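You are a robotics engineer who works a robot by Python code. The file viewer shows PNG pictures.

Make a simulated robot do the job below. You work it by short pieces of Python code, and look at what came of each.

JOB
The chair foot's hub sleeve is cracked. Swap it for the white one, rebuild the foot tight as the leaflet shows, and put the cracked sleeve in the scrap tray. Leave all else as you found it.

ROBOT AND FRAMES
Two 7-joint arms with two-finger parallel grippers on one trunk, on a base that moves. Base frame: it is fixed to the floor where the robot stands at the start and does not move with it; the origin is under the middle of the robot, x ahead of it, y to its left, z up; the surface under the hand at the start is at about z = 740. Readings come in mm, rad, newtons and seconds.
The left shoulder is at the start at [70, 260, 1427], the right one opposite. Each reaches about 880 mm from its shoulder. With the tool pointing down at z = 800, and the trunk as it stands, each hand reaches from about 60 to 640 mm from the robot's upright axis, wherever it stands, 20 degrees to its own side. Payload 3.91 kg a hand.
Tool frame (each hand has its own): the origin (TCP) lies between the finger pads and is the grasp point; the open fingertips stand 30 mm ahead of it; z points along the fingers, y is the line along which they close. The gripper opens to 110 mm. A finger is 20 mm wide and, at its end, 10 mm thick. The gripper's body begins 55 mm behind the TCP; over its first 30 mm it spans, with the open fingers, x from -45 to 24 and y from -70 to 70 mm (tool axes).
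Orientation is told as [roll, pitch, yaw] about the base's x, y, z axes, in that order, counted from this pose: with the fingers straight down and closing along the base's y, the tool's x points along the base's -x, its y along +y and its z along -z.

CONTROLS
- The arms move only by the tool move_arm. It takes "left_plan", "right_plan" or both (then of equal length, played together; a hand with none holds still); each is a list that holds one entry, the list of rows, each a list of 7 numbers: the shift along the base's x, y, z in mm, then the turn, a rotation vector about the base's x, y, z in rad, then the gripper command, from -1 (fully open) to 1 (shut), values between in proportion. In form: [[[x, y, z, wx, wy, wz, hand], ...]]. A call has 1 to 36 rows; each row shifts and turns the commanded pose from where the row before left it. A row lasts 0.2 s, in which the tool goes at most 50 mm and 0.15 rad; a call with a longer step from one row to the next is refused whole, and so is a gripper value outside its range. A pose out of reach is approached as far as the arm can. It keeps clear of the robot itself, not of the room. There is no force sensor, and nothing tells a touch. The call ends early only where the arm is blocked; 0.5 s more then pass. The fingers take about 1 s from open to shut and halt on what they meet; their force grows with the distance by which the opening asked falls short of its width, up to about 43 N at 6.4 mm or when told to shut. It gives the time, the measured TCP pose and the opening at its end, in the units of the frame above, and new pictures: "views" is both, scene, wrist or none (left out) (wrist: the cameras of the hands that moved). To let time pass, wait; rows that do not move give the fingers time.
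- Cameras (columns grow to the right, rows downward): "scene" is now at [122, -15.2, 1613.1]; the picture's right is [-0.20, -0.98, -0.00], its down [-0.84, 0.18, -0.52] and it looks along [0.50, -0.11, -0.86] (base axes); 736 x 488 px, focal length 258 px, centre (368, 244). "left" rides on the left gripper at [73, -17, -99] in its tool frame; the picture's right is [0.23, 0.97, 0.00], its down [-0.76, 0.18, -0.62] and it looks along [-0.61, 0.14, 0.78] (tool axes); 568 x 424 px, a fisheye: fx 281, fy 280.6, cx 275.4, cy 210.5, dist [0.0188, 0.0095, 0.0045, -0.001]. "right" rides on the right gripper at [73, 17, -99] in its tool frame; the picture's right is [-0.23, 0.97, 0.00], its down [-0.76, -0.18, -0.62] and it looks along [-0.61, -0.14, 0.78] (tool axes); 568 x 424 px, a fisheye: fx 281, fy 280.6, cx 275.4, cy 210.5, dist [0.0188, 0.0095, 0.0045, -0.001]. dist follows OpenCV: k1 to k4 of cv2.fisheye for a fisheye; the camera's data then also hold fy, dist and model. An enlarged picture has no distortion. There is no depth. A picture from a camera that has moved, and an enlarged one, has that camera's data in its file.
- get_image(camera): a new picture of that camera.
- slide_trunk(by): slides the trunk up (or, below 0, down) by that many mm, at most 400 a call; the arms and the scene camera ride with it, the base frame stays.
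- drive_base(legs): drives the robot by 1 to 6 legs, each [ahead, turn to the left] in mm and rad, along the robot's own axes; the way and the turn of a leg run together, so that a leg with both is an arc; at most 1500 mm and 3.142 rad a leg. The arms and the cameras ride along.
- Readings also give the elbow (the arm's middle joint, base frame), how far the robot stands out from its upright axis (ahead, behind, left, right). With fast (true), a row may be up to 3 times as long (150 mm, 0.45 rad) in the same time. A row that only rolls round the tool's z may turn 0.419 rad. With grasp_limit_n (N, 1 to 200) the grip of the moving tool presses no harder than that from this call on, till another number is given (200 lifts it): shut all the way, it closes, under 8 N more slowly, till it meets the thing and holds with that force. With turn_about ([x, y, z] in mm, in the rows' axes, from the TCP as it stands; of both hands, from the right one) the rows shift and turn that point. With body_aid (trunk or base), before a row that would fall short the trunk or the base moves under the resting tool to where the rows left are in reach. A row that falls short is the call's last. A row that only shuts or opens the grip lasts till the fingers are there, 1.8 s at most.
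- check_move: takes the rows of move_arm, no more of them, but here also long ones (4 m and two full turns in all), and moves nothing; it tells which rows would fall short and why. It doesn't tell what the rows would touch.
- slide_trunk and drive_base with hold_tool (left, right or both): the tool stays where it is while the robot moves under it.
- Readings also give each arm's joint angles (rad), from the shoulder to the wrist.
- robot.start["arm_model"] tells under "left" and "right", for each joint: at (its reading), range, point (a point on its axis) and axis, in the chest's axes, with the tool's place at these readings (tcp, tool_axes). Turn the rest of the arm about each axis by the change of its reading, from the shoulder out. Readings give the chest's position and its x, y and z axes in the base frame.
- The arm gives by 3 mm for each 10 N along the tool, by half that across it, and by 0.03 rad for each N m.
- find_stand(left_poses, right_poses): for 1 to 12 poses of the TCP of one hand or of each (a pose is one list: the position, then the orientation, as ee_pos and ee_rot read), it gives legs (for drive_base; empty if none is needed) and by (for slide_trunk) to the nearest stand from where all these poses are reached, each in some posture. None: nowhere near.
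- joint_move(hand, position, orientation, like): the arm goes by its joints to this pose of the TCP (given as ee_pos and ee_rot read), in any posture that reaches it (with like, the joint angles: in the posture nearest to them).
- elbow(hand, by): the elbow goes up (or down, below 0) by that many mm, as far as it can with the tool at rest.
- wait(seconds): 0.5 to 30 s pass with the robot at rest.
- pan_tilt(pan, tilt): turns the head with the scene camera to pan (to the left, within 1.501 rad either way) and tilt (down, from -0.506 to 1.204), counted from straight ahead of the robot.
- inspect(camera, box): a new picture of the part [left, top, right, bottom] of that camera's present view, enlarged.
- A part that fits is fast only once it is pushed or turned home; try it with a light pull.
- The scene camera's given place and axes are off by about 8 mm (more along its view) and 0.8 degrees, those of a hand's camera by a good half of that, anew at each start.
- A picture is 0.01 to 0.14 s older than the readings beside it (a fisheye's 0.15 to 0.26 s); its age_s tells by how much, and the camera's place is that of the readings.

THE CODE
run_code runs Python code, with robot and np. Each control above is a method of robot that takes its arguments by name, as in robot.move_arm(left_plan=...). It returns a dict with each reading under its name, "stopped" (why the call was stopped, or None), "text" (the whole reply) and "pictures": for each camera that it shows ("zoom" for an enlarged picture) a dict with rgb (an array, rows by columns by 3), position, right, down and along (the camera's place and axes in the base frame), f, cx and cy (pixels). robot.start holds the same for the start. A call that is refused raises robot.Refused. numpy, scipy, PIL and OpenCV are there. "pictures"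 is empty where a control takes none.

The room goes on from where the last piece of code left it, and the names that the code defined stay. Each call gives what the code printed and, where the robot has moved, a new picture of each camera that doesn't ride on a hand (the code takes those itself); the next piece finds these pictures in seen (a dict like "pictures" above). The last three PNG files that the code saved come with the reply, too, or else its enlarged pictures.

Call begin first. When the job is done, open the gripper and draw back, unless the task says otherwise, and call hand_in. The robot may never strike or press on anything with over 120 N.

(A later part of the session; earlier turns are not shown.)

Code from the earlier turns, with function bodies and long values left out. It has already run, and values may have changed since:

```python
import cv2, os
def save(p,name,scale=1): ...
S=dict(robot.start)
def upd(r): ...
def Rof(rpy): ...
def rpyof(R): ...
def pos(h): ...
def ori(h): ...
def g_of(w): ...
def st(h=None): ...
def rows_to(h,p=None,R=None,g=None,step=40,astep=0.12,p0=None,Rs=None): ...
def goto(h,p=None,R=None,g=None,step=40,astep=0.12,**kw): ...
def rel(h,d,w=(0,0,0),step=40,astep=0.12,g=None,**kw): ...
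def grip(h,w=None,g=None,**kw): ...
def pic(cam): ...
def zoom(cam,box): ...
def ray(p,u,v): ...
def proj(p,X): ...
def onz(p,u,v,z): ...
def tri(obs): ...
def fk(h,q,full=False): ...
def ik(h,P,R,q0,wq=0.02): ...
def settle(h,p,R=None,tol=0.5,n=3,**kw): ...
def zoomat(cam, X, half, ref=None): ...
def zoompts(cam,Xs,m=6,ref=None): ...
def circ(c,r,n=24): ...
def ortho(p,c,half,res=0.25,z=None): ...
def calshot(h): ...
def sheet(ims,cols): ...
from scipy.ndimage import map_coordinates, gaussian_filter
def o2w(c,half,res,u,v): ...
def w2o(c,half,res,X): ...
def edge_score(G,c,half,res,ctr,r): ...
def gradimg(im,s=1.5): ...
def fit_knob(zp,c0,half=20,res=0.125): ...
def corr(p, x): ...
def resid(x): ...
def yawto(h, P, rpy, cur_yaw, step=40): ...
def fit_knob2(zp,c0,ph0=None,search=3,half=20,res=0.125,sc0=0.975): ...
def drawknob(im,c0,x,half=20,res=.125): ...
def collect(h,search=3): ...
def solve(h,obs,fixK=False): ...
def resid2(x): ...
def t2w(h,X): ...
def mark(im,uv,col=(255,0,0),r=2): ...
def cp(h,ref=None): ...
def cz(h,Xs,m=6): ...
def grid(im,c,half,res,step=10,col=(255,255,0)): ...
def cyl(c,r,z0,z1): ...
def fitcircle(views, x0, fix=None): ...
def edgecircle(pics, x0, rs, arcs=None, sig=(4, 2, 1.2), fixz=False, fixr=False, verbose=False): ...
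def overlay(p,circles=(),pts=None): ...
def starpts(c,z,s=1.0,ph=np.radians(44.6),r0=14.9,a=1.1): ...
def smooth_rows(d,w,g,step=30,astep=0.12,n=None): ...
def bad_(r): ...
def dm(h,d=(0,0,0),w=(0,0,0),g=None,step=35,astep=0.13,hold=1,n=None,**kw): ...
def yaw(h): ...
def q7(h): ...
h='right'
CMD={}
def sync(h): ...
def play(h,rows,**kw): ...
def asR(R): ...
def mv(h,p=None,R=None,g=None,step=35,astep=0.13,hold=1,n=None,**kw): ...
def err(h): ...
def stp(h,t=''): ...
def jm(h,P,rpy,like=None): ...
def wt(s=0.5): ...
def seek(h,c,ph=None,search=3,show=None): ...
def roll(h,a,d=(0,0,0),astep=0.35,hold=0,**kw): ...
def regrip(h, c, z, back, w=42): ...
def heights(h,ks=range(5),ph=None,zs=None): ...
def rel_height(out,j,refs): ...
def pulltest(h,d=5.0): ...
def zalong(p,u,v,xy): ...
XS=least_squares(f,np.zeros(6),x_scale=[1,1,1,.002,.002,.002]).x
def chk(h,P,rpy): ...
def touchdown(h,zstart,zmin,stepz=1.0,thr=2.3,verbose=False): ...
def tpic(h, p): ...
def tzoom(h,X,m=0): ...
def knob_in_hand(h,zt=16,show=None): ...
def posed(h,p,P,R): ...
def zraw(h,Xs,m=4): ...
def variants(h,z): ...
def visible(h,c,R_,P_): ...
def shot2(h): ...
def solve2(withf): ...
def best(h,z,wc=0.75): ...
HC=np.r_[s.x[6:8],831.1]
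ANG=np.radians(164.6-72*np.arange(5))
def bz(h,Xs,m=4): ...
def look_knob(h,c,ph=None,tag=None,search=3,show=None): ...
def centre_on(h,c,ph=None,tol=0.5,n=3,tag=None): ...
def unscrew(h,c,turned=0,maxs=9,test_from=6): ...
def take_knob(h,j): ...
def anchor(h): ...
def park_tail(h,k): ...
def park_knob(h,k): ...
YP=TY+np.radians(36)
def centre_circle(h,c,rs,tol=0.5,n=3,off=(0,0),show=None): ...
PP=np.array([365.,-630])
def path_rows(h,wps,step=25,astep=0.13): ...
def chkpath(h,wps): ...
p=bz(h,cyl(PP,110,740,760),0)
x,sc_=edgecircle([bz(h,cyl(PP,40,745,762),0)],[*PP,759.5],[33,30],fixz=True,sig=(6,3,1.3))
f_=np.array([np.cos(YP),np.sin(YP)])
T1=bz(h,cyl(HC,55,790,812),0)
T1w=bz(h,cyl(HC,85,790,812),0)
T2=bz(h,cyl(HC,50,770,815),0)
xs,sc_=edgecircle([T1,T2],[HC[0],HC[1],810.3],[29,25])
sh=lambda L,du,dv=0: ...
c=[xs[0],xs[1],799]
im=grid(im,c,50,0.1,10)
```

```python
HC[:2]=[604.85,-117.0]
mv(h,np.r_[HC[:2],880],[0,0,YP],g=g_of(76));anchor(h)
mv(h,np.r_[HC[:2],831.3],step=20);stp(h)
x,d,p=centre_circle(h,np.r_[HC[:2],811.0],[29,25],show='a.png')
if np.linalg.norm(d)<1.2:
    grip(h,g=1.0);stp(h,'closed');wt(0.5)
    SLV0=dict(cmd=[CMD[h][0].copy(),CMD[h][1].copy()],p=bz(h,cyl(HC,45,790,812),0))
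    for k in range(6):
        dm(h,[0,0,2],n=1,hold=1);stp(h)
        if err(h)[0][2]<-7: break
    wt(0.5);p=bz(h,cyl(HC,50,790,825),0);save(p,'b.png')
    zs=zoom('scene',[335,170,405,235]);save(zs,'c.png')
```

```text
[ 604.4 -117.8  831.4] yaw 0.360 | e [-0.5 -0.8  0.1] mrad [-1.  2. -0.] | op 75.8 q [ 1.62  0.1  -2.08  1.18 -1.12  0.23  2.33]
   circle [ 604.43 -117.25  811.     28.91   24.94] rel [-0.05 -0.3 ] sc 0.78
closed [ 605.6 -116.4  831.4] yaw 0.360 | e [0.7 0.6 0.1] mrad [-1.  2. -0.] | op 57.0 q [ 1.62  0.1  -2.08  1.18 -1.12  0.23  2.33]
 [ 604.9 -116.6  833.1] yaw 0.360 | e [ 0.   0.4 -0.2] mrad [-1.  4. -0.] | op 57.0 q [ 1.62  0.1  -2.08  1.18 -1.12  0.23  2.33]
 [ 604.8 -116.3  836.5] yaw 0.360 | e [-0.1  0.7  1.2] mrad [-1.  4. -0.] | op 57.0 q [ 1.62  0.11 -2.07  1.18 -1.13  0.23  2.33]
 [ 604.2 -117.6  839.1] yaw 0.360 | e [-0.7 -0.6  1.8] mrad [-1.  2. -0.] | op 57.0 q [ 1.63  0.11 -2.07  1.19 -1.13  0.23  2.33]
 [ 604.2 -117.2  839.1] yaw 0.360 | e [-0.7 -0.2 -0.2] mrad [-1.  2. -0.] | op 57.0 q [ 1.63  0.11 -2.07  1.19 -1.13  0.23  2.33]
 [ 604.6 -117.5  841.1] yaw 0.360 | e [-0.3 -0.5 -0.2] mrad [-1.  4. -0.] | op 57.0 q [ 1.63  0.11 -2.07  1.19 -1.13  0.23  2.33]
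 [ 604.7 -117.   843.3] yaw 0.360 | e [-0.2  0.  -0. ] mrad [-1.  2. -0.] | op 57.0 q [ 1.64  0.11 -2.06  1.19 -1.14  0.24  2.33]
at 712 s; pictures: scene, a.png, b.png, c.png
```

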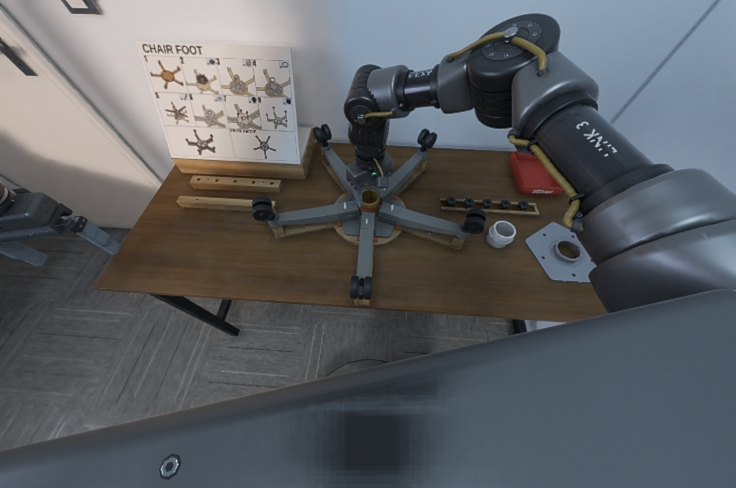

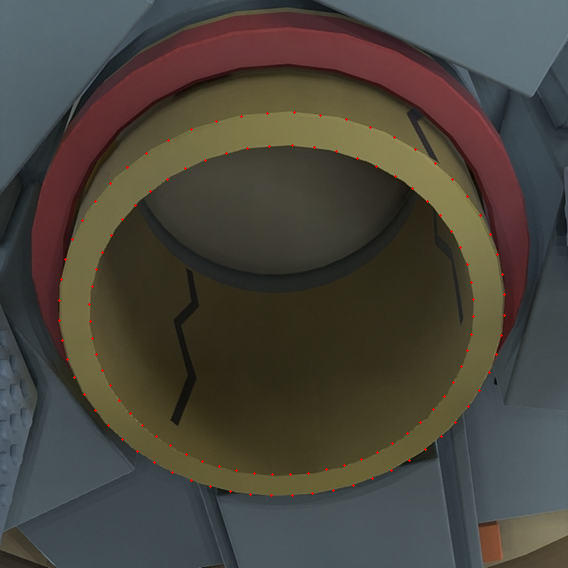

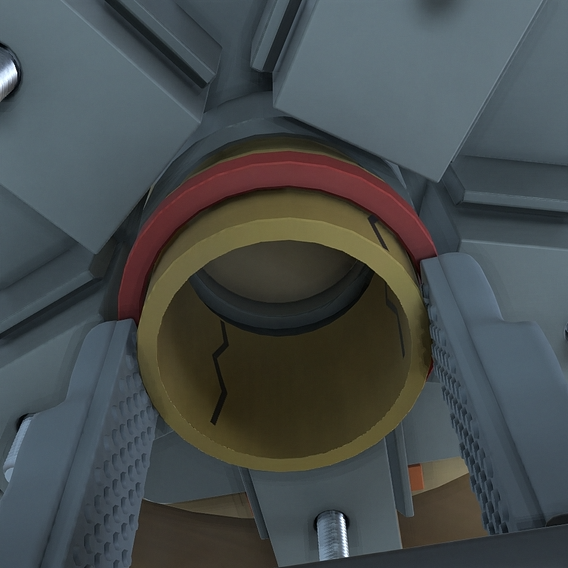

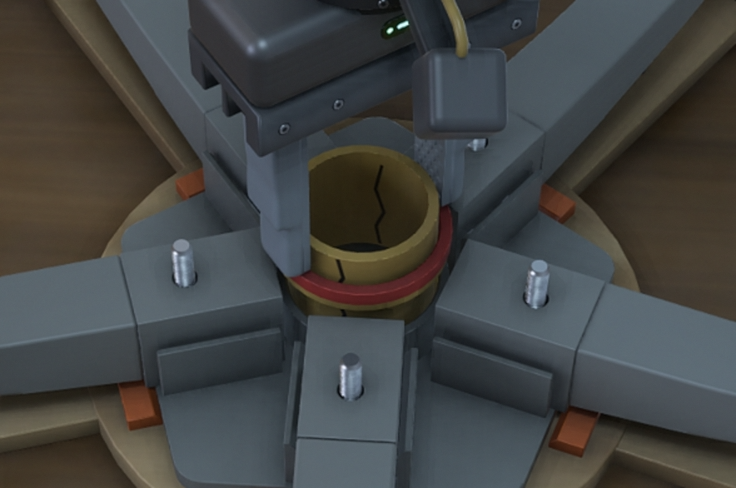

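```python
for k in range(4):
    dm(h,[0,0,10],n=3,hold=0);stp(h)
    if err(h)[0][2]<-6: raise SystemExit
mv(h,np.r_[CMD[h][0][:2],925],step=25);wt(0.5)
save(zoom('scene',[330,140,420,235]),'a.png')
OP=np.array([425.,-185]);YO=0.95
wps=[((*OP,925),(0,0,YO)),((*OP,800),(0,0,YO))]
if chkpath(h,wps):
    mv(h,*wps[0],step=25);stp(h);mv(h,np.r_[OP,835],step=25);stp(h);print(S['right_elbow'])
    print(touchdown(h,818,803,verbose=True))
    wt(0.5);save(zoom('scene',[340,160,480,290]),'b.png');save(zoom('scene',[335,170,405,235]),'c.png')
```

```text
[ 605.  -118.   852.5] yaw 0.360 | e [ 0.1 -1.  -0.8] mrad [-1.  4. -0.] | op 57.0 q [ 1.65  0.12 -2.05  1.2  -1.15  0.24  2.33]
 [ 605.8 -117.   863.4] yaw 0.357 | e [0.9 0.  0.1] mrad [-1.  2. -3.] | op 57.0 q [ 1.67  0.12 -2.05  1.21 -1.17  0.25  2.33]
 [ 604.9 -116.7  873.3] yaw 0.360 | e [ 0.   0.3 -0. ] mrad [ 1.  1. -0.] | op 57.0 q [ 1.69  0.12 -2.06  1.22 -1.16  0.26  2.34]
 [ 605.8 -117.7  884.2] yaw 0.360 | e [ 0.9 -0.7  0.9] mrad [ 1.  1. -0.] | op 57.0 q [ 1.7   0.12 -2.05  1.24 -1.18  0.27  2.35]
every row is in reach
 [ 426.6 -184.4  924.6] yaw 0.945 | e [ 1.6  0.6 -0.4] mrad [ 4.  1. -5.] | op 57.0 q [ 1.87  0.47 -1.99  2.19 -1.19  0.06  2.31]
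 [ 424.8 -185.6  835.6] yaw 0.954 | e [-0.2 -0.6  0.6] mrad [ 1. -3.  4.] | op 57.0 q [ 1.67  0.44 -2.07  2.09 -1.12 -0.14  2.21]
[420.8, -397.4, 1205.9]
 [ 425.8 -185.3  816.5] yaw 0.954 | e [ 0.8 -0.3 -0.5] mrad [ 1. -3.  4.] | op 57.0 q [ 1.62  0.43 -2.08  2.06 -1.11 -0.18  2.19]
 [ 424.7 -186.3  815.2] yaw 0.954 | e [-0.3 -1.3 -0.8] mrad [ 1. -3.  4.] | op 57.0 q [ 1.62  0.43 -2.08  2.06 -1.11 -0.18  2.19]
 [ 425.2 -185.9  813.6] yaw 0.954 | e [ 0.2 -0.9 -1.4] mrad [ 1. -3.  4.] | op 57.0 q [ 1.62  0.43 -2.08  2.05 -1.11 -0.18  2.18]
 [ 425.2 -185.9  813.5] yaw 0.954 | e [ 0.2 -0.9 -0.5] mrad [ 1. -3.  4.] | op 57.0 q [ 1.62  0.43 -2.08  2.05 -1.11 -0.18  2.18]
 [ 425.6 -184.7  813.8] yaw 0.954 | e [0.6 0.3 0.8] mrad [ 1. -3.  4.] | op 57.0 q [ 1.61  0.43 -2.08  2.05 -1.11 -0.19  2.18]
 [ 425.5 -184.8  813.8] yaw 0.954 | e [0.5 0.2 1.8] mrad [ 1. -3.  4.] | op 57.0 q [ 1.61  0.43 -2.08  2.05 -1.11 -0.19  2.18]
 [ 424.6 -184.3  810.9] yaw 0.954 | e [-0.4  0.7 -0.1] mrad [-0. -2.  4.] | op 57.0 q [ 1.61  0.43 -2.08  2.04 -1.1  -0.19  2.18]
 [ 424.1 -184.5  810.9] yaw 0.954 | e [-0.9  0.5  0.9] mrad [ 0. -5.  4.] | op 57.0 q [ 1.61  0.43 -2.08  2.05 -1.1  -0.19  2.18]
 [ 424.1 -184.4  811.6] yaw 0.954 | e [-0.9  0.6  2.6] mrad [ 1. -3.  4.] | op 57.0 q [ 1.61  0.43 -2.08  2.05 -1.1  -0.19  2.18]
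True
at 728 s; pictures: scene, a.png, b.png, c.png
```

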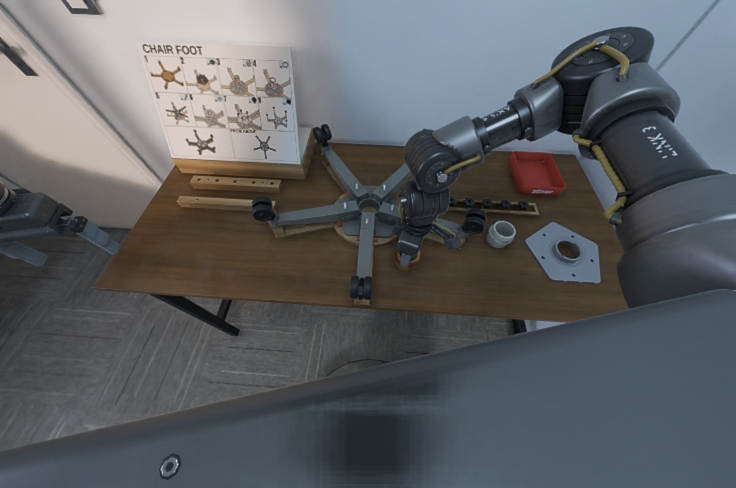

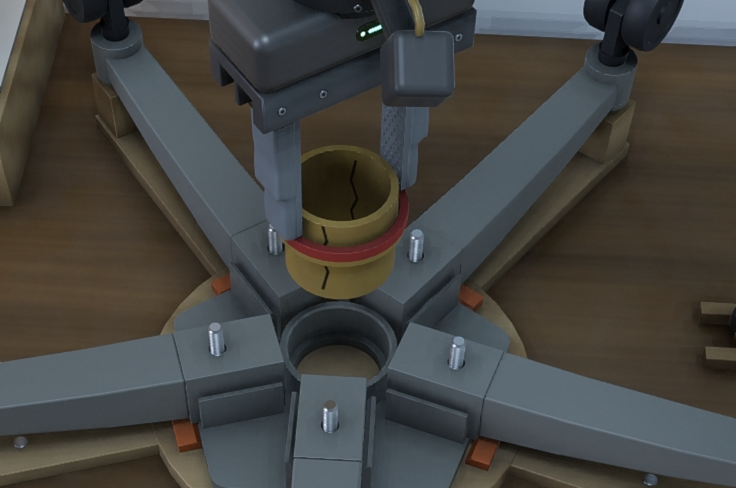

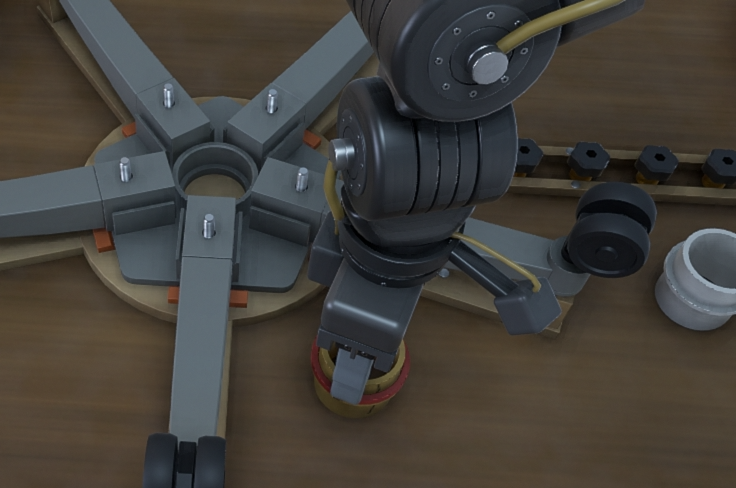

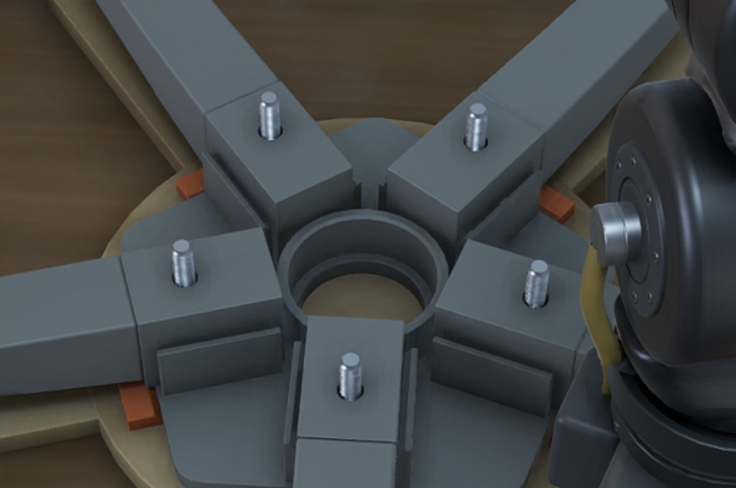

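```python
dm(h,[0,0,2.5],n=1,hold=0);grip(h,84);stp(h)
dm(h,[0,0,45],step=20);wt(0.6)
O1=bz(h,cyl(OP,42,765,792),0)
xo,sc_=edgecircle([O1],[*OP,791.2],[29,25],fixz=True,sig=(6,3,1.3));print('old',xo,sc_)
mv(h,np.r_[OP,935],hold=0)
WP=np.array([444.6,-463.2]);YW=np.pi/2
wps=[((*WP,935),(0,0,YW)),((*WP,811),(0,0,YW))]
if chkpath(h,wps):
    mv(h,*wps[0]);anchor(h);wt(0.6);stp(h)
    W0=bz(h,np.vstack([cyl(WP,40,740,792),cyl([446,-360],45,800,875)]),0)
    save(sheet([O1['rgb'],W0['rgb']],2),'a.png')
```

```text
[ 423.5 -184.9  810.7] yaw 0.954 | e [-1.5  0.1 -0.8] mrad [ 1. -2.  4.] | op 83.5 q [ 1.61  0.43 -2.08  2.05 -1.11 -0.19  2.18]
old [ 425.72 -183.69  791.2    28.8    24.87] 0.8451633961262003
every row is in reach
 [ 445.  -464.3  934.5] yaw 1.566 | e [ 0.4 -1.1 -0.5] mrad [ 6.  2. -5.] | op 83.5 q [ 2.02  1.11 -2.17  1.92 -1.32  0.12  0.77]
at 737 s; pictures: scene, a.png
```

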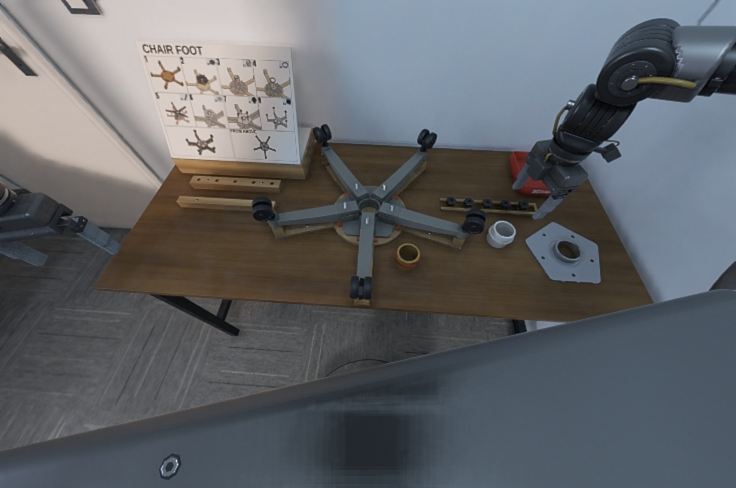

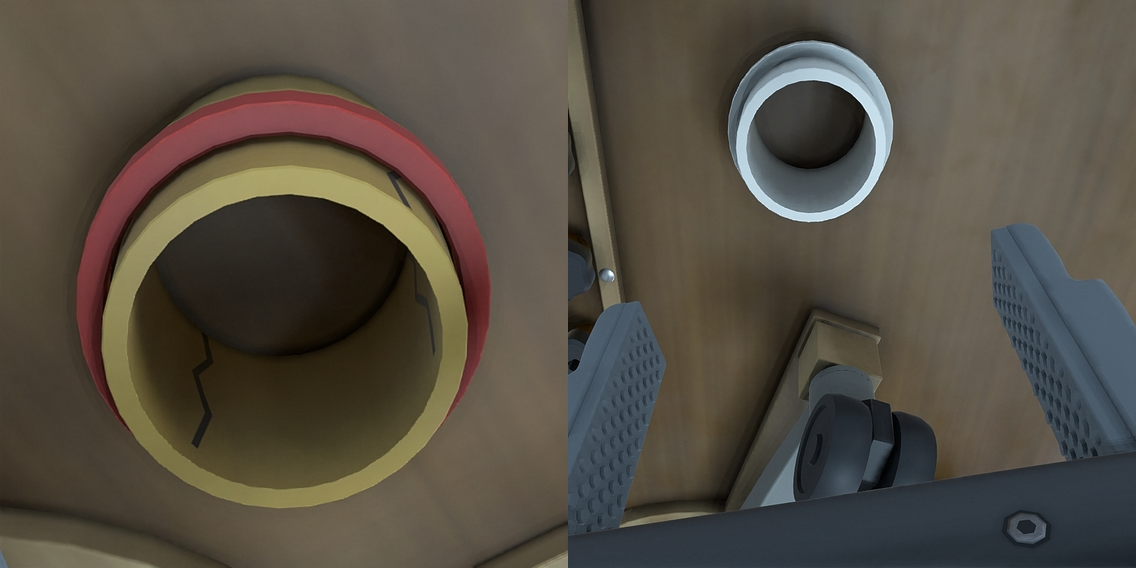

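```python
zc=corr(zoom('scene',[440,190,530,260]),XS);save(zc,'a.png')
ra=np.array([np.cos(ANG[4]),np.sin(ANG[4]),0]);ta=np.array([-ra[1],ra[0],0])
def onplane(p,u,v,n,d0):
    o,d=ray(p,u,v);t=(d0-(o-np.r_[HC[:2],0])@n)/(d@n);X=o+t*d;return X,(X-np.r_[HC[:2],0])@ra
for uv in [(245,452),(265,397),(232,500)]: print([onplane(W0,*uv,ta,d0) for d0 in (20,24)])
xw,sc_=edgecircle([W0],[*WP,791.2],[29,25],fixz=True,sig=(4,2,1.2));print(xw,sc_)
```

```text
[(array([ 466.36, -363.36,  852.  ]), np.float64(281.90513346709304)), (array([ 464.29, -373.76,  862.92]), np.float64(291.7311796488341))]
[(array([ 453.9 , -382.26,  842.  ]), np.float64(304.55199978190865)), (array([ 452.55, -391.57,  853.5 ]), np.float64(313.0592232779279))]
[(array([ 474.75, -350.64,  865.55]), np.float64(266.676603810034)), (array([ 472.19, -361.79,  875.68]), np.float64(277.3894715989119))]
[ 445.01 -463.51  791.2    28.89   24.86] 0.8933114571918341
at 737 s; pictures: a.png
```

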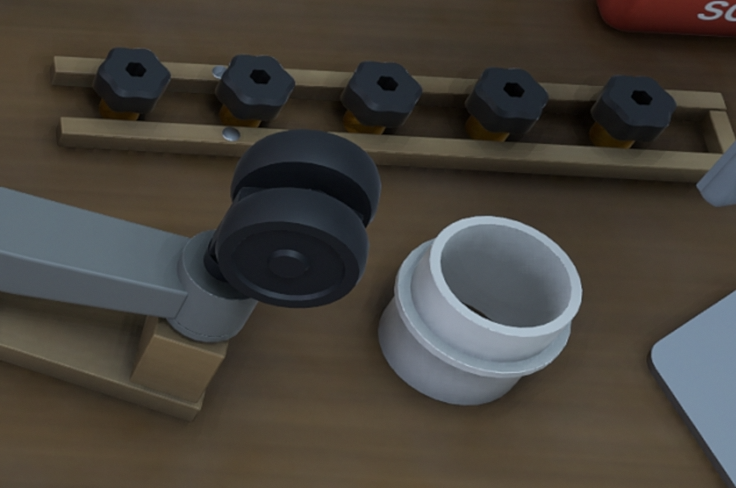

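```python
print([onplane(zc,288,263,ta,d0) for d0 in (-20,-24)])
WP=xw[:2].copy()
mv(h,np.r_[WP,850],g=g_of(76),step=25);stp(h)
mv(h,np.r_[WP,811.3],step=15);stp(h)
x,d,p=centre_circle(h,np.r_[WP,791.2],[29,25])
if np.linalg.norm(d)<1.0:
    grip(h,g=1.0);stp(h,'closed')
    dm(h,[0,0,15],n=4);wt(0.5);stp(h)
    def circ_in_hand(h,zt,rs,show=None,fixz=True):
        c=np.array([0,0,-zt]);zp=tzoom(h,cyl(c,max(rs)+6,-zt-10,-zt+2))
        x,sc_=edgecircle([zp],c,rs,fixz=fixz,fixr=not fixz,sig=(6,3,1.3))
        if show: save(overlay(zp,[(*x[:3],r) for r in x[3:]]),show)
        return x.round(2),round(sc_,2),zp
    print(circ_in_hand(h,20.2,[29,25],'a.png')[:2])
    save(zoom('scene',[455,170,565,260]),'b.png')
```

```text
[(array([ 431.66, -343.33,  854.98]), np.float64(284.2862731261939)), (array([ 428.85, -340.32,  859.73]), np.float64(283.32446613396706))]
 [ 445.5 -464.   849.9] yaw 1.576 | e [ 0.5 -0.5 -0.1] mrad [4. 1. 5.] | op 75.8 q [ 1.8   1.08 -2.19  1.84 -1.14 -0.    0.72]
 [ 444.7 -463.6  811.2] yaw 1.576 | e [-0.3 -0.1 -0.1] mrad [4. 3. 5.] | op 75.8 q [ 1.63  1.08 -2.1   1.78 -1.1  -0.06  0.68]
   circle [ 444.7  -463.79  791.2    28.85   24.91] rel [-0.48 -0.12] sc 0.70
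closed [ 445.  -463.7  811. ] yaw 1.574 | e [-0.  -0.2 -0.3] mrad [ 1. -3.  3.] | op 55.0 q [ 1.63  1.08 -2.1   1.79 -1.1  -0.07  0.68]
 [ 444.8 -463.6  827. ] yaw 1.574 | e [-0.2 -0.1  0.7] mrad [ 3. -5.  3.] | op 55.0 q [ 1.67  1.09 -2.09  1.82 -1.14 -0.06  0.69]
(array([  0.08,  -0.07, -20.2 ,  28.73,  25.  ]), np.float64(0.7))
at 743 s; pictures: scene, a.png, b.png
```

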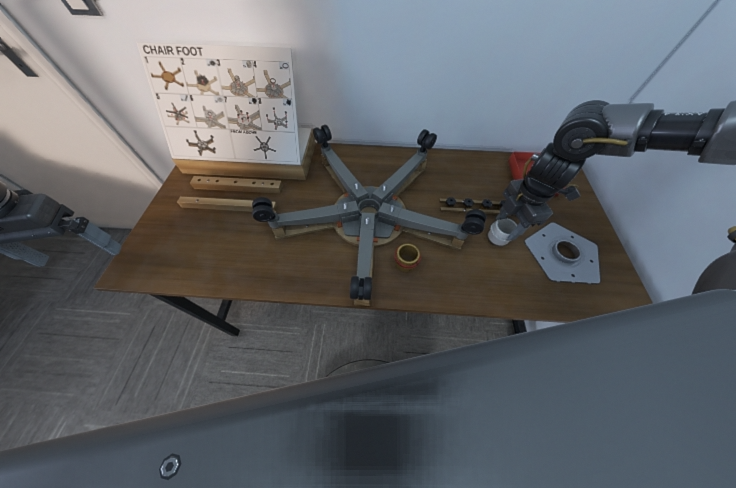

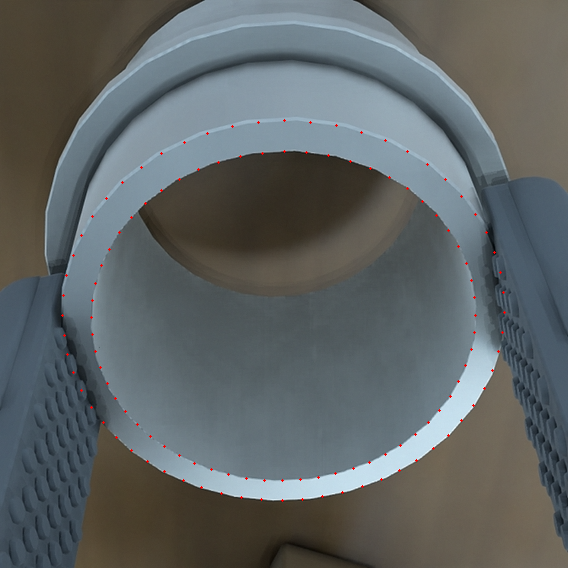

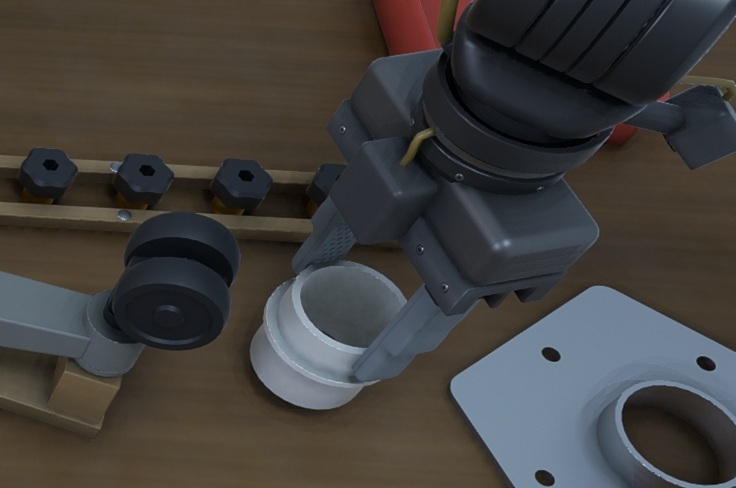

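```python
mv(h,np.r_[WP,915],step=25,hold=0)
mv(h,[570,-430,915],[0,0,1.2],step=25,hold=0)
mv(h,np.r_[HC[:2],915],[0,0,YP],step=25);anchor(h);wt(0.6);stp(h)
zp=tzoom(h,cyl([0,0],36,-75,-18))
x1,_=edgecircle([zp],[0,0,-20.2],[29,25],fixz=True,sig=(4,2,1.2));print(x1)
save(overlay(zp,[(x1[0],x1[1],-20.2,29),(x1[0],x1[1],-38.4,33),(x1[0],x1[1],-72.2,25),(x1[0],x1[1],-72.2,29)]),'a.png')
STUD=np.c_[HC[0]+70*np.cos(ANG),HC[1]+70*np.sin(ANG),np.full(5,817.0)]
def studs(h,js=(0,4),show=None):
    o={};ims=[]
    for j in js:
        p=bz(h,cyl(STUD[j],9,806,818),0)
        best_=None
        g=np.log(p['rgb'].astype(float)+15).mean(2);gx=gaussian_filter(g,2,order=(0,1));gy=gaussian_filter(g,2,order=(1,0))
        for dx in np.arange(-3,3.01,.25):
            for dy in np.arange(-3,3.01,.25):
                uv=proj(p,circ(STUD[j]+[dx,dy,0],3.0,40));tn=np.roll(uv,-1,0)-np.roll(uv,1,0);tn/=np.linalg.norm(tn,axis=1)[:,None]
                a=np.abs(map_coordinates(gx,[uv[:,1],uv[:,0]],order=1)*tn[:,1]-map_coordinates(gy,[uv[:,1],uv[:,0]],order=1)*tn[:,0])
                v=np.tanh(a/0.03).mean()
                if best_ is None or v>best_[0]: best_=(v,dx,dy)
        x,sc_=edgecircle([p],STUD[j]+[best_[1],best_[2],0],[3.0],fixz=True,fixr=True,sig=(1.5,))
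        o[j]=(x[:2]-STUD[j][:2],best_[0],p);ims.append(overlay(p,[tuple(x)]))
    if show: save(sheet(ims,len(ims)),show)
    P=p['PR'][0]
    print('   studs',{j:(v[0].round(2).tolist(),round(v[1],2)) for j,v in o.items()},'hand-HC',(P[:2]-HC[:2]).round(2))
    return o,P
o,P=studs(h,show='b.png')
```

```text
[ 605.2 -117.7  914. ] yaw 0.366 | e [ 0.3 -0.7 -1. ] mrad [2. 3. 6.] | op 55.0 q [ 1.75  0.14 -1.98  1.25 -1.26  0.29  2.33]
[ -0.02   0.08 -20.2   28.99  25.  ]
   studs {0: ([0.18, 0.18], np.float64(0.98)), 4: ([0.06, 0.09], np.float64(0.94))} hand-HC [0.06 0.19]
at 752 s; pictures: scene, a.png, b.png
```

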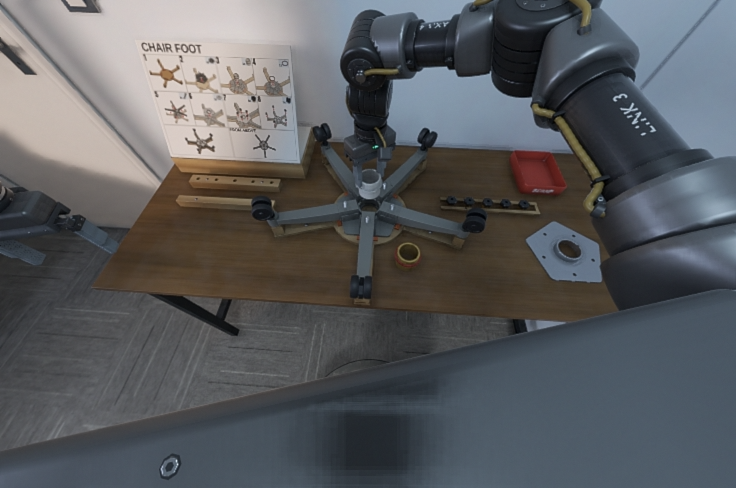

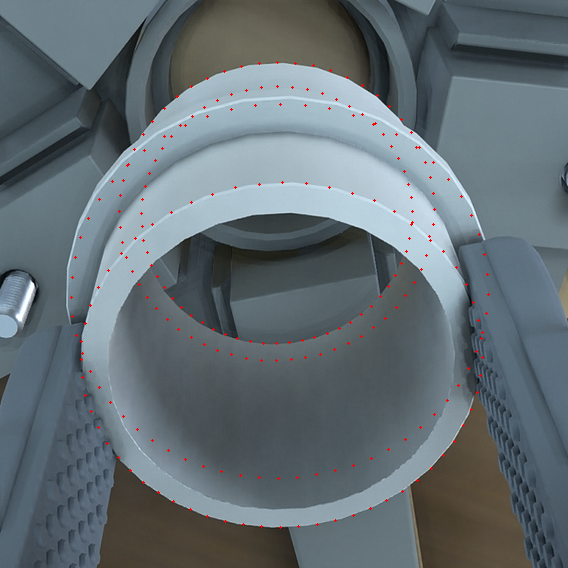

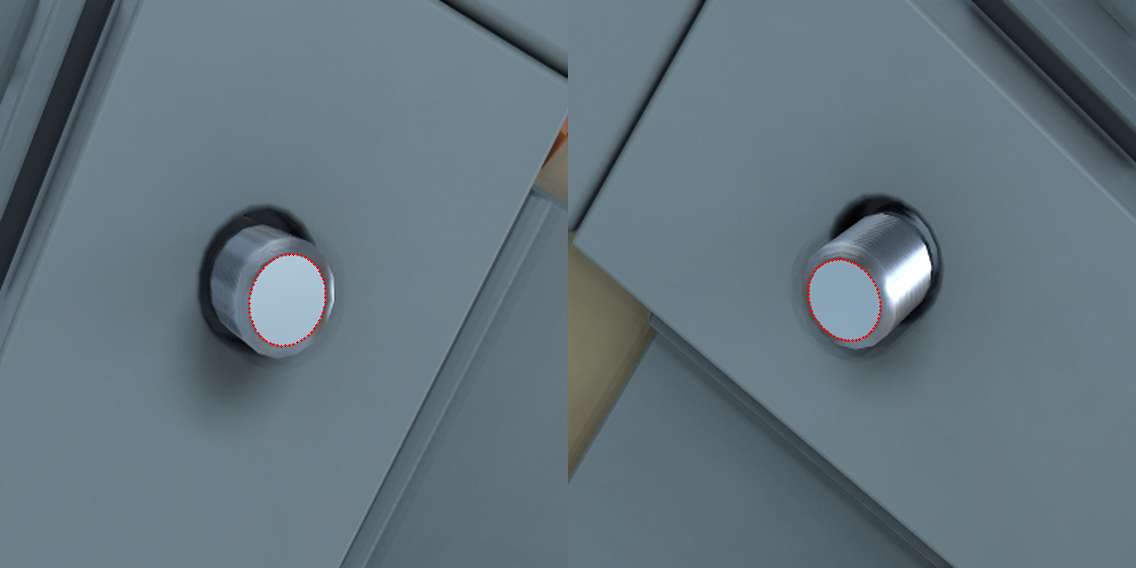

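```python
def centre_hub(h,js=(0,4),off=(0,0),tol=0.4,n=3):
    for i in range(n):
        wt(0.5);o,P=studs(h,js)
        c=HC[:2]+np.mean([v[0] for v in o.values()],0)
        d=c-np.array(off)-P[:2];print('   need',d.round(2))
        if np.linalg.norm(d)<tol or np.linalg.norm(d)>3: break
        if i<n-1: dm(h,np.r_[d*0.8,0],n=1,hold=0)
    return d
mv(h,np.r_[HC[:2],861],step=15);stp(h)
d=centre_hub(h)
if np.linalg.norm(d)<0.8:
    while CMD[h][0][2]>826:
        dm(h,[0,0,-2],n=1,hold=0);stp(h)
        if err(h)[0][2]>3.0: break
    wt(0.5);print(circ_in_hand(h,20.2,[29,25],'a.png')[:2])
    save(zoom('scene',[335,170,405,235]),'b.png')
```

```text
[ 604.7 -118.5  859.9] yaw 0.366 | e [-0.2 -1.5 -1.1] mrad [0. 2. 6.] | op 55.0 q [ 1.65  0.13 -2.    1.2  -1.2   0.22  2.31]
   studs {0: ([-0.06, 0.06], np.float64(0.94)), 4: ([-0.07, -0.34], np.float64(0.93))} hand-HC [-0.05 -0.22]
   need [-0.02  0.08]
 [ 604.9 -117.2  858. ] yaw 0.366 | e [ 0.  -0.2 -1. ] mrad [0. 2. 6.] | op 55.0 q [ 1.65  0.13 -2.    1.2  -1.2   0.22  2.3 ]
 [ 606.  -118.2  856.5] yaw 0.366 | e [ 1.1 -1.2 -0.5] mrad [2. 3. 6.] | op 55.0 q [ 1.65  0.13 -2.    1.2  -1.2   0.22  2.3 ]
 [ 604.9 -117.6  854.8] yaw 0.366 | e [ 0.  -0.6 -0.2] mrad [0. 2. 6.] | op 55.0 q [ 1.64  0.13 -2.    1.2  -1.2   0.22  2.3 ]
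 [ 604.9 -116.9  852.6] yaw 0.366 | e [ 0.   0.1 -0.4] mrad [0. 2. 6.] | op 55.0 q [ 1.64  0.13 -2.    1.2  -1.2   0.22  2.3 ]
 [ 605.9 -117.7  851. ] yaw 0.366 | e [ 1.  -0.7  0. ] mrad [2. 3. 6.] | op 55.0 q [ 1.63  0.13 -2.    1.19 -1.19  0.21  2.3 ]
 [ 605.3 -117.   849.6] yaw 0.366 | e [0.4 0.  0.6] mrad [2. 3. 6.] | op 55.0 q [ 1.63  0.12 -2.01  1.19 -1.19  0.21  2.3 ]
 [ 605.2 -117.   846.6] yaw 0.365 | e [ 0.3  0.  -0.4] mrad [1. 1. 5.] | op 54.9 q [ 1.62  0.12 -2.01  1.18 -1.19  0.21  2.3 ]
 [ 604.2 -118.   844.6] yaw 0.365 | e [-0.7 -1.  -0.4] mrad [1. 1. 5.] | op 54.9 q [ 1.62  0.12 -2.01  1.18 -1.18  0.21  2.3 ]
 [ 606.  -116.4  842.3] yaw 0.366 | e [ 1.1  0.6 -0.7] mrad [1. 1. 6.] | op 54.9 q [ 1.62  0.12 -2.01  1.18 -1.18  0.21  2.29]
 [ 604.5 -117.8  839.9] yaw 0.366 | e [-0.4 -0.8 -1.1] mrad [2. 1. 6.] | op 54.9 q [ 1.62  0.12 -2.01  1.18 -1.18  0.2   2.3 ]
 [ 605.2 -118.2  838.3] yaw 0.364 | e [ 0.3 -1.2 -0.7] mrad [-0.  3.  4.] | op 54.9 q [ 1.61  0.12 -2.01  1.18 -1.18  0.2   2.29]
 [ 607.1 -116.6  837.4] yaw 0.364 | e [2.2 0.4 0.4] mrad [-0.  3.  4.] | op 54.9 q [ 1.61  0.12 -2.01  1.17 -1.18  0.2   2.29]
 [ 606.8 -117.1  833.8] yaw 0.364 | e [ 1.9 -0.1 -1.2] mrad [-0.  3.  4.] | op 54.9 q [ 1.61  0.12 -2.01  1.17 -1.18  0.2   2.29]
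 [ 606.1 -116.4  833.1] yaw 0.367 | e [1.2 0.6 0.1] mrad [2. 2. 7.] | op 54.9 q [ 1.6   0.12 -2.02  1.16 -1.17  0.2   2.28]
 [ 605.4 -117.5  831.8] yaw 0.365 | e [ 0.5 -0.5  0.8] mrad [-0.  3.  5.] | op 54.9 q [ 1.6   0.12 -2.01  1.17 -1.17  0.2   2.29]
 [ 605.5 -117.4  831.7] yaw 0.365 | e [ 0.6 -0.4  2.7] mrad [-0.  3.  5.] | op 54.9 q [ 1.6   0.12 -2.01  1.16 -1.17  0.2   2.28]
 [ 605.6 -117.3  831.7] yaw 0.364 | e [ 0.7 -0.3  4.7] mrad [1. 1. 4.] | op 54.8 q [ 1.6   0.12 -2.01  1.16 -1.17  0.2   2.28]
(array([ -0.19,  -0.04, -20.2 ,  29.  ,  25.05]), np.float64(0.68))
at 764 s; pictures: scene, a.png, b.png
```

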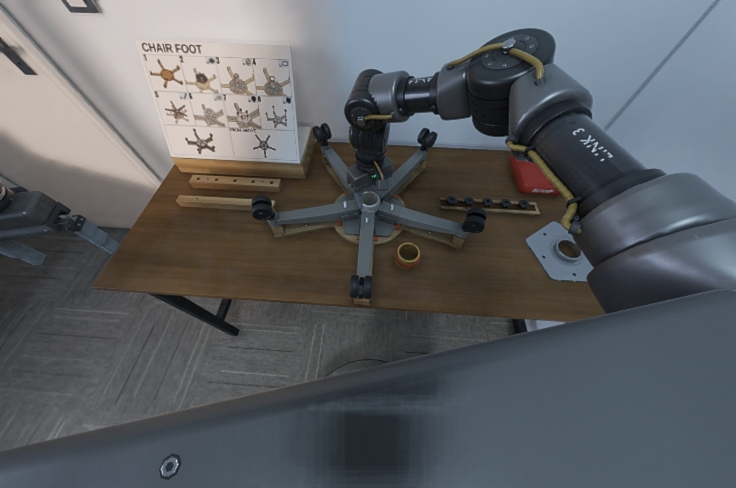

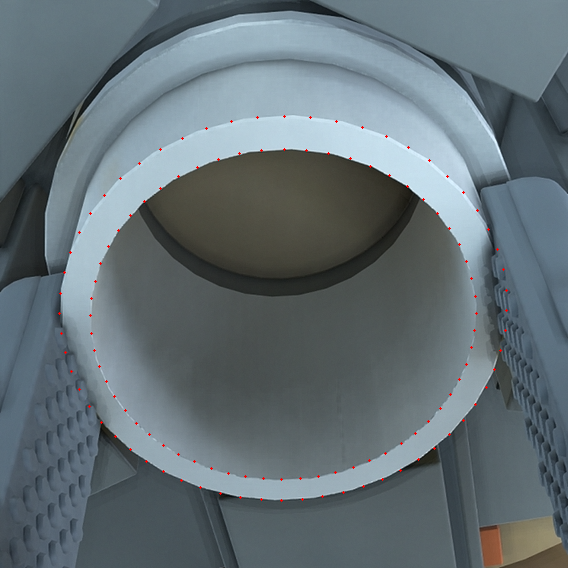

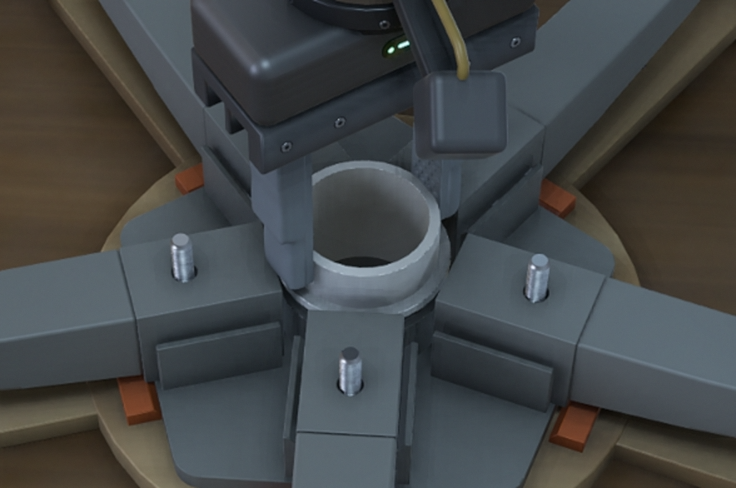

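```python
dm(h,[0,0,4.2],n=1,hold=0);grip(h,80);stp(h)
dm(h,[0,0,45],step=20);grip(h,110)
mv(h,np.r_[HC[:2]+35*f_,875],[0,0,YP]);wt(0.6)
U1=bz(h,cyl(HC,55,790,812),0)
mv(h,[520,-150,880],[0,-0.45,YP]);wt(0.6)
U2=bz(h,cyl(HC,50,770,815),0)
print('white top',edgecircle([U1,U2],[HC[0],HC[1],811],[29,25]))
OP=xo[:2].copy()
mv(h,[470,-170,900],[0,0,0.7]);mv(h,np.r_[OP,880],[0,0,YO],g=g_of(86));anchor(h)
mv(h,np.r_[OP,825],step=20);wt(0.6);stp(h)
O2=bz(h,cyl(OP,40,765,792),0)
xo2,sc_=edgecircle([O2],[*OP,791.2],[29,25],fixz=True,sig=(6,3,1.3));print('old',xo2,sc_)
save(sheet([U1['rgb'],U2['rgb'],overlay(O2,[(xo2[0],xo2[1],779,34),(xo2[0],xo2[1],773,34),(xo2[0],xo2[1],779,30)])],3),'a.png')
```

```text
[ 605.9 -117.7  831.5] yaw 0.364 | e [ 1.  -0.7  0.3] mrad [-1. -1.  4.] | op 79.4 q [ 1.6   0.12 -2.01  1.16 -1.17  0.19  2.29]
white top (array([ 604.77, -117.77,  811.86,   28.84,   24.8 ]), np.float64(0.8467502375484997))
 [ 426.8 -184.2  824.8] yaw 0.948 | e [ 1.1 -0.5 -0.2] mrad [-2. -1. -2.] | op 85.5 q [ 1.6   0.44 -2.02  2.05 -1.17 -0.18  2.19]
old [ 424.69 -183.25  791.2    28.82   24.88] 0.7888174395770458
at 776 s; pictures: scene, a.png
```

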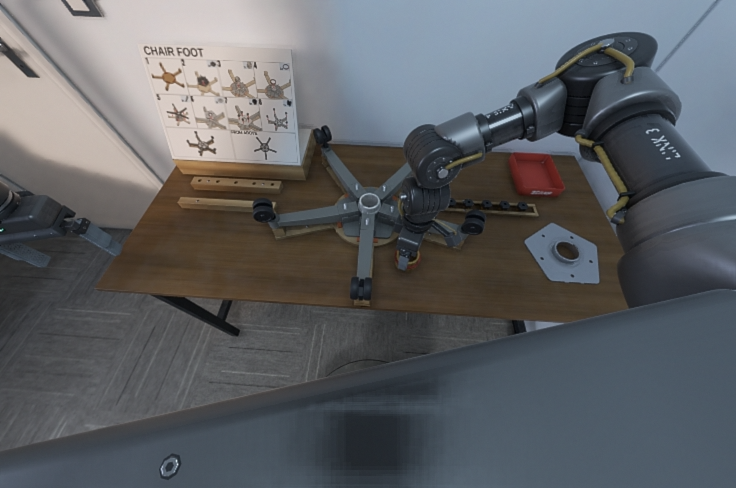

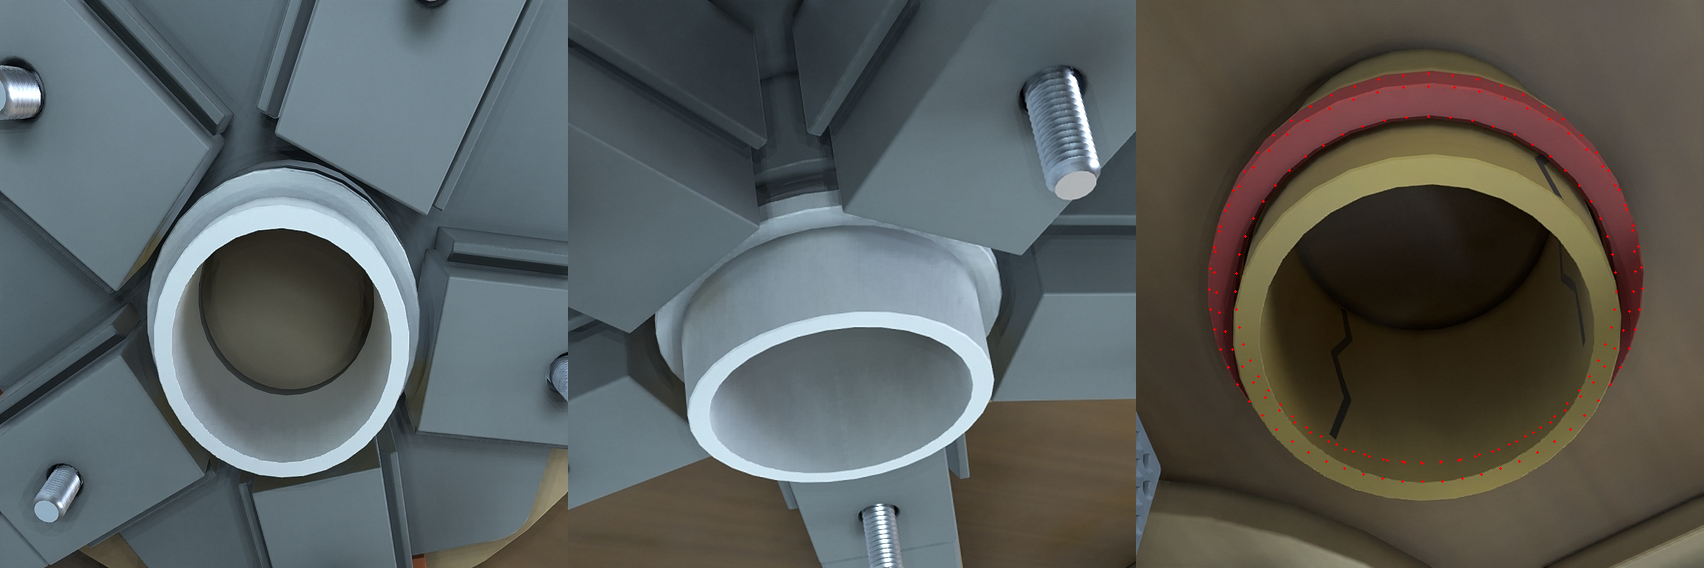

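```python
mv(h,np.r_[OP,803.8],step=12);stp(h)
x,d,p=centre_circle(h,np.r_[OP,791.2],[29,25],tol=0.45)
print(S['right_ee_pos'],p['PR'][0])
if np.linalg.norm(d)<1.0:
    grip(h,g=1.0,grasp_limit_n=16);wt(0.5);stp(h,'closed')
    A=tzoom(h,cyl([0,0],42,-35,-12))
    dm(h,[0,0,6],n=3);wt(0.5);stp(h)
    B=tzoom(h,cyl([0,0],42,-35,-12))
    save(sheet([A['rgb'],B['rgb']],2),'a.png')
    save(zoom('scene',[380,225,440,280]),'b.png')
```

```text
[ 425.3 -184.4  804.1] yaw 0.948 | e [-0.4 -0.7  0.3] mrad [-2. -1. -2.] | op 85.5 q [ 1.55  0.44 -2.04  2.01 -1.14 -0.21  2.16]
   circle [ 424.56 -183.7   791.2    28.83   24.88] rel [-0.94  0.26] sc 0.75
   circle [ 424.95 -183.23  791.2    28.87   24.91] rel [0.18 0.14] sc 0.75
[425.3, -184.1, 803.9] [ 424.77 -183.37  803.76]
closed [ 425.6 -183.6  803.4] yaw 0.948 | e [ 0.8 -0.2 -0.4] mrad [-3.  2. -2.] | op 68.2 q [ 1.55  0.43 -2.04  2.01 -1.14 -0.21  2.16]
 [ 425.2 -183.2  810.1] yaw 0.948 | e [0.4 0.2 0.3] mrad [-4.  3. -2.] | op 68.2 q [ 1.56  0.44 -2.03  2.03 -1.16 -0.2   2.17]
at 783 s; pictures: scene, a.png, b.png
```

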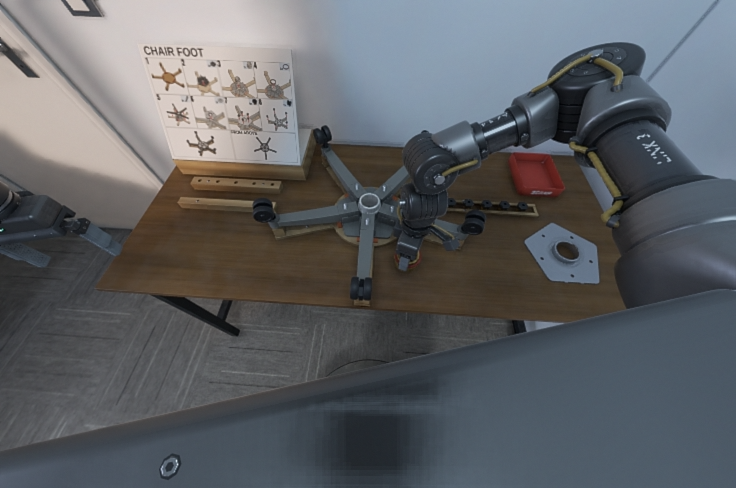

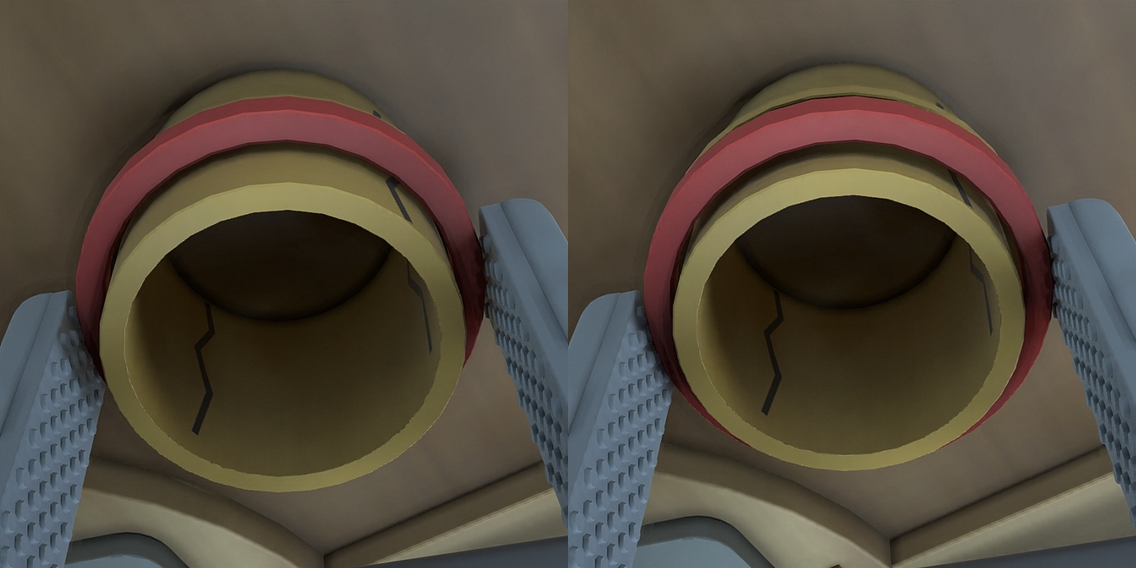

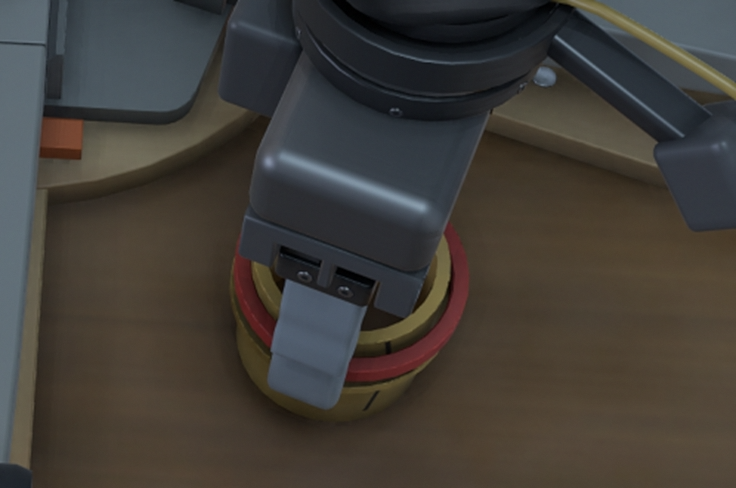

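```python
dm(h,[0,0,20],n=6,hold=0);mv(h,np.r_[CMD[h][0][:2],885],step=20);wt(0.5)
r1=circ_in_hand(h,24.8,[34,30],'a.png');print(r1[:2])
mv(h,np.r_[HC[:2],885],[0,0,YP],step=18);stp(h)
mv(h,np.r_[HC[:2],856],step=12);wt(0.6);stp(h)
r2=circ_in_hand(h,24.8,[34,30],'b.png');print(r2[:2])
o,P=studs(h)
p=bz(h,cyl(HC,40,795,830),0);x,sc_=edgecircle([p],[HC[0],HC[1],811.2],[29,25],fixz=True,fixr=True,sig=(3,1.3));print(x,sc_,p['PR'][0]);save(overlay(p,[(*x[:3],29),(*x[:3],25)]),'c.png')
```

```text
(array([ -0.26,   0.03, -24.8 ,  34.38,  29.43]), np.float64(0.64))
 [ 604.5 -117.3  884.5] yaw 0.358 | e [-0.4 -0.3 -0.5] mrad [-1.  3. -2.] | op 68.2 q [ 1.68  0.14 -1.98  1.22 -1.24  0.23  2.31]
 [ 605.8 -117.6  856. ] yaw 0.358 | e [ 0.9 -0.6  0. ] mrad [-1.  3. -2.] | op 68.2 q [ 1.62  0.13 -1.99  1.18 -1.21  0.2   2.3 ]
(array([ -2.59,   0.43, -24.8 ,  33.65,  27.71]), np.float64(0.53))
   studs {0: ([0.57, 0.37], np.float64(0.85)), 4: ([0.53, 0.24], np.float64(0.97))} hand-HC [0.88 0.2 ]
[ 605.33 -117.38  811.2    29.     25.  ] 0.515682993101073 [ 605.73 -116.8   855.55]
at 792 s; pictures: scene, a.png, b.png, c.png
```

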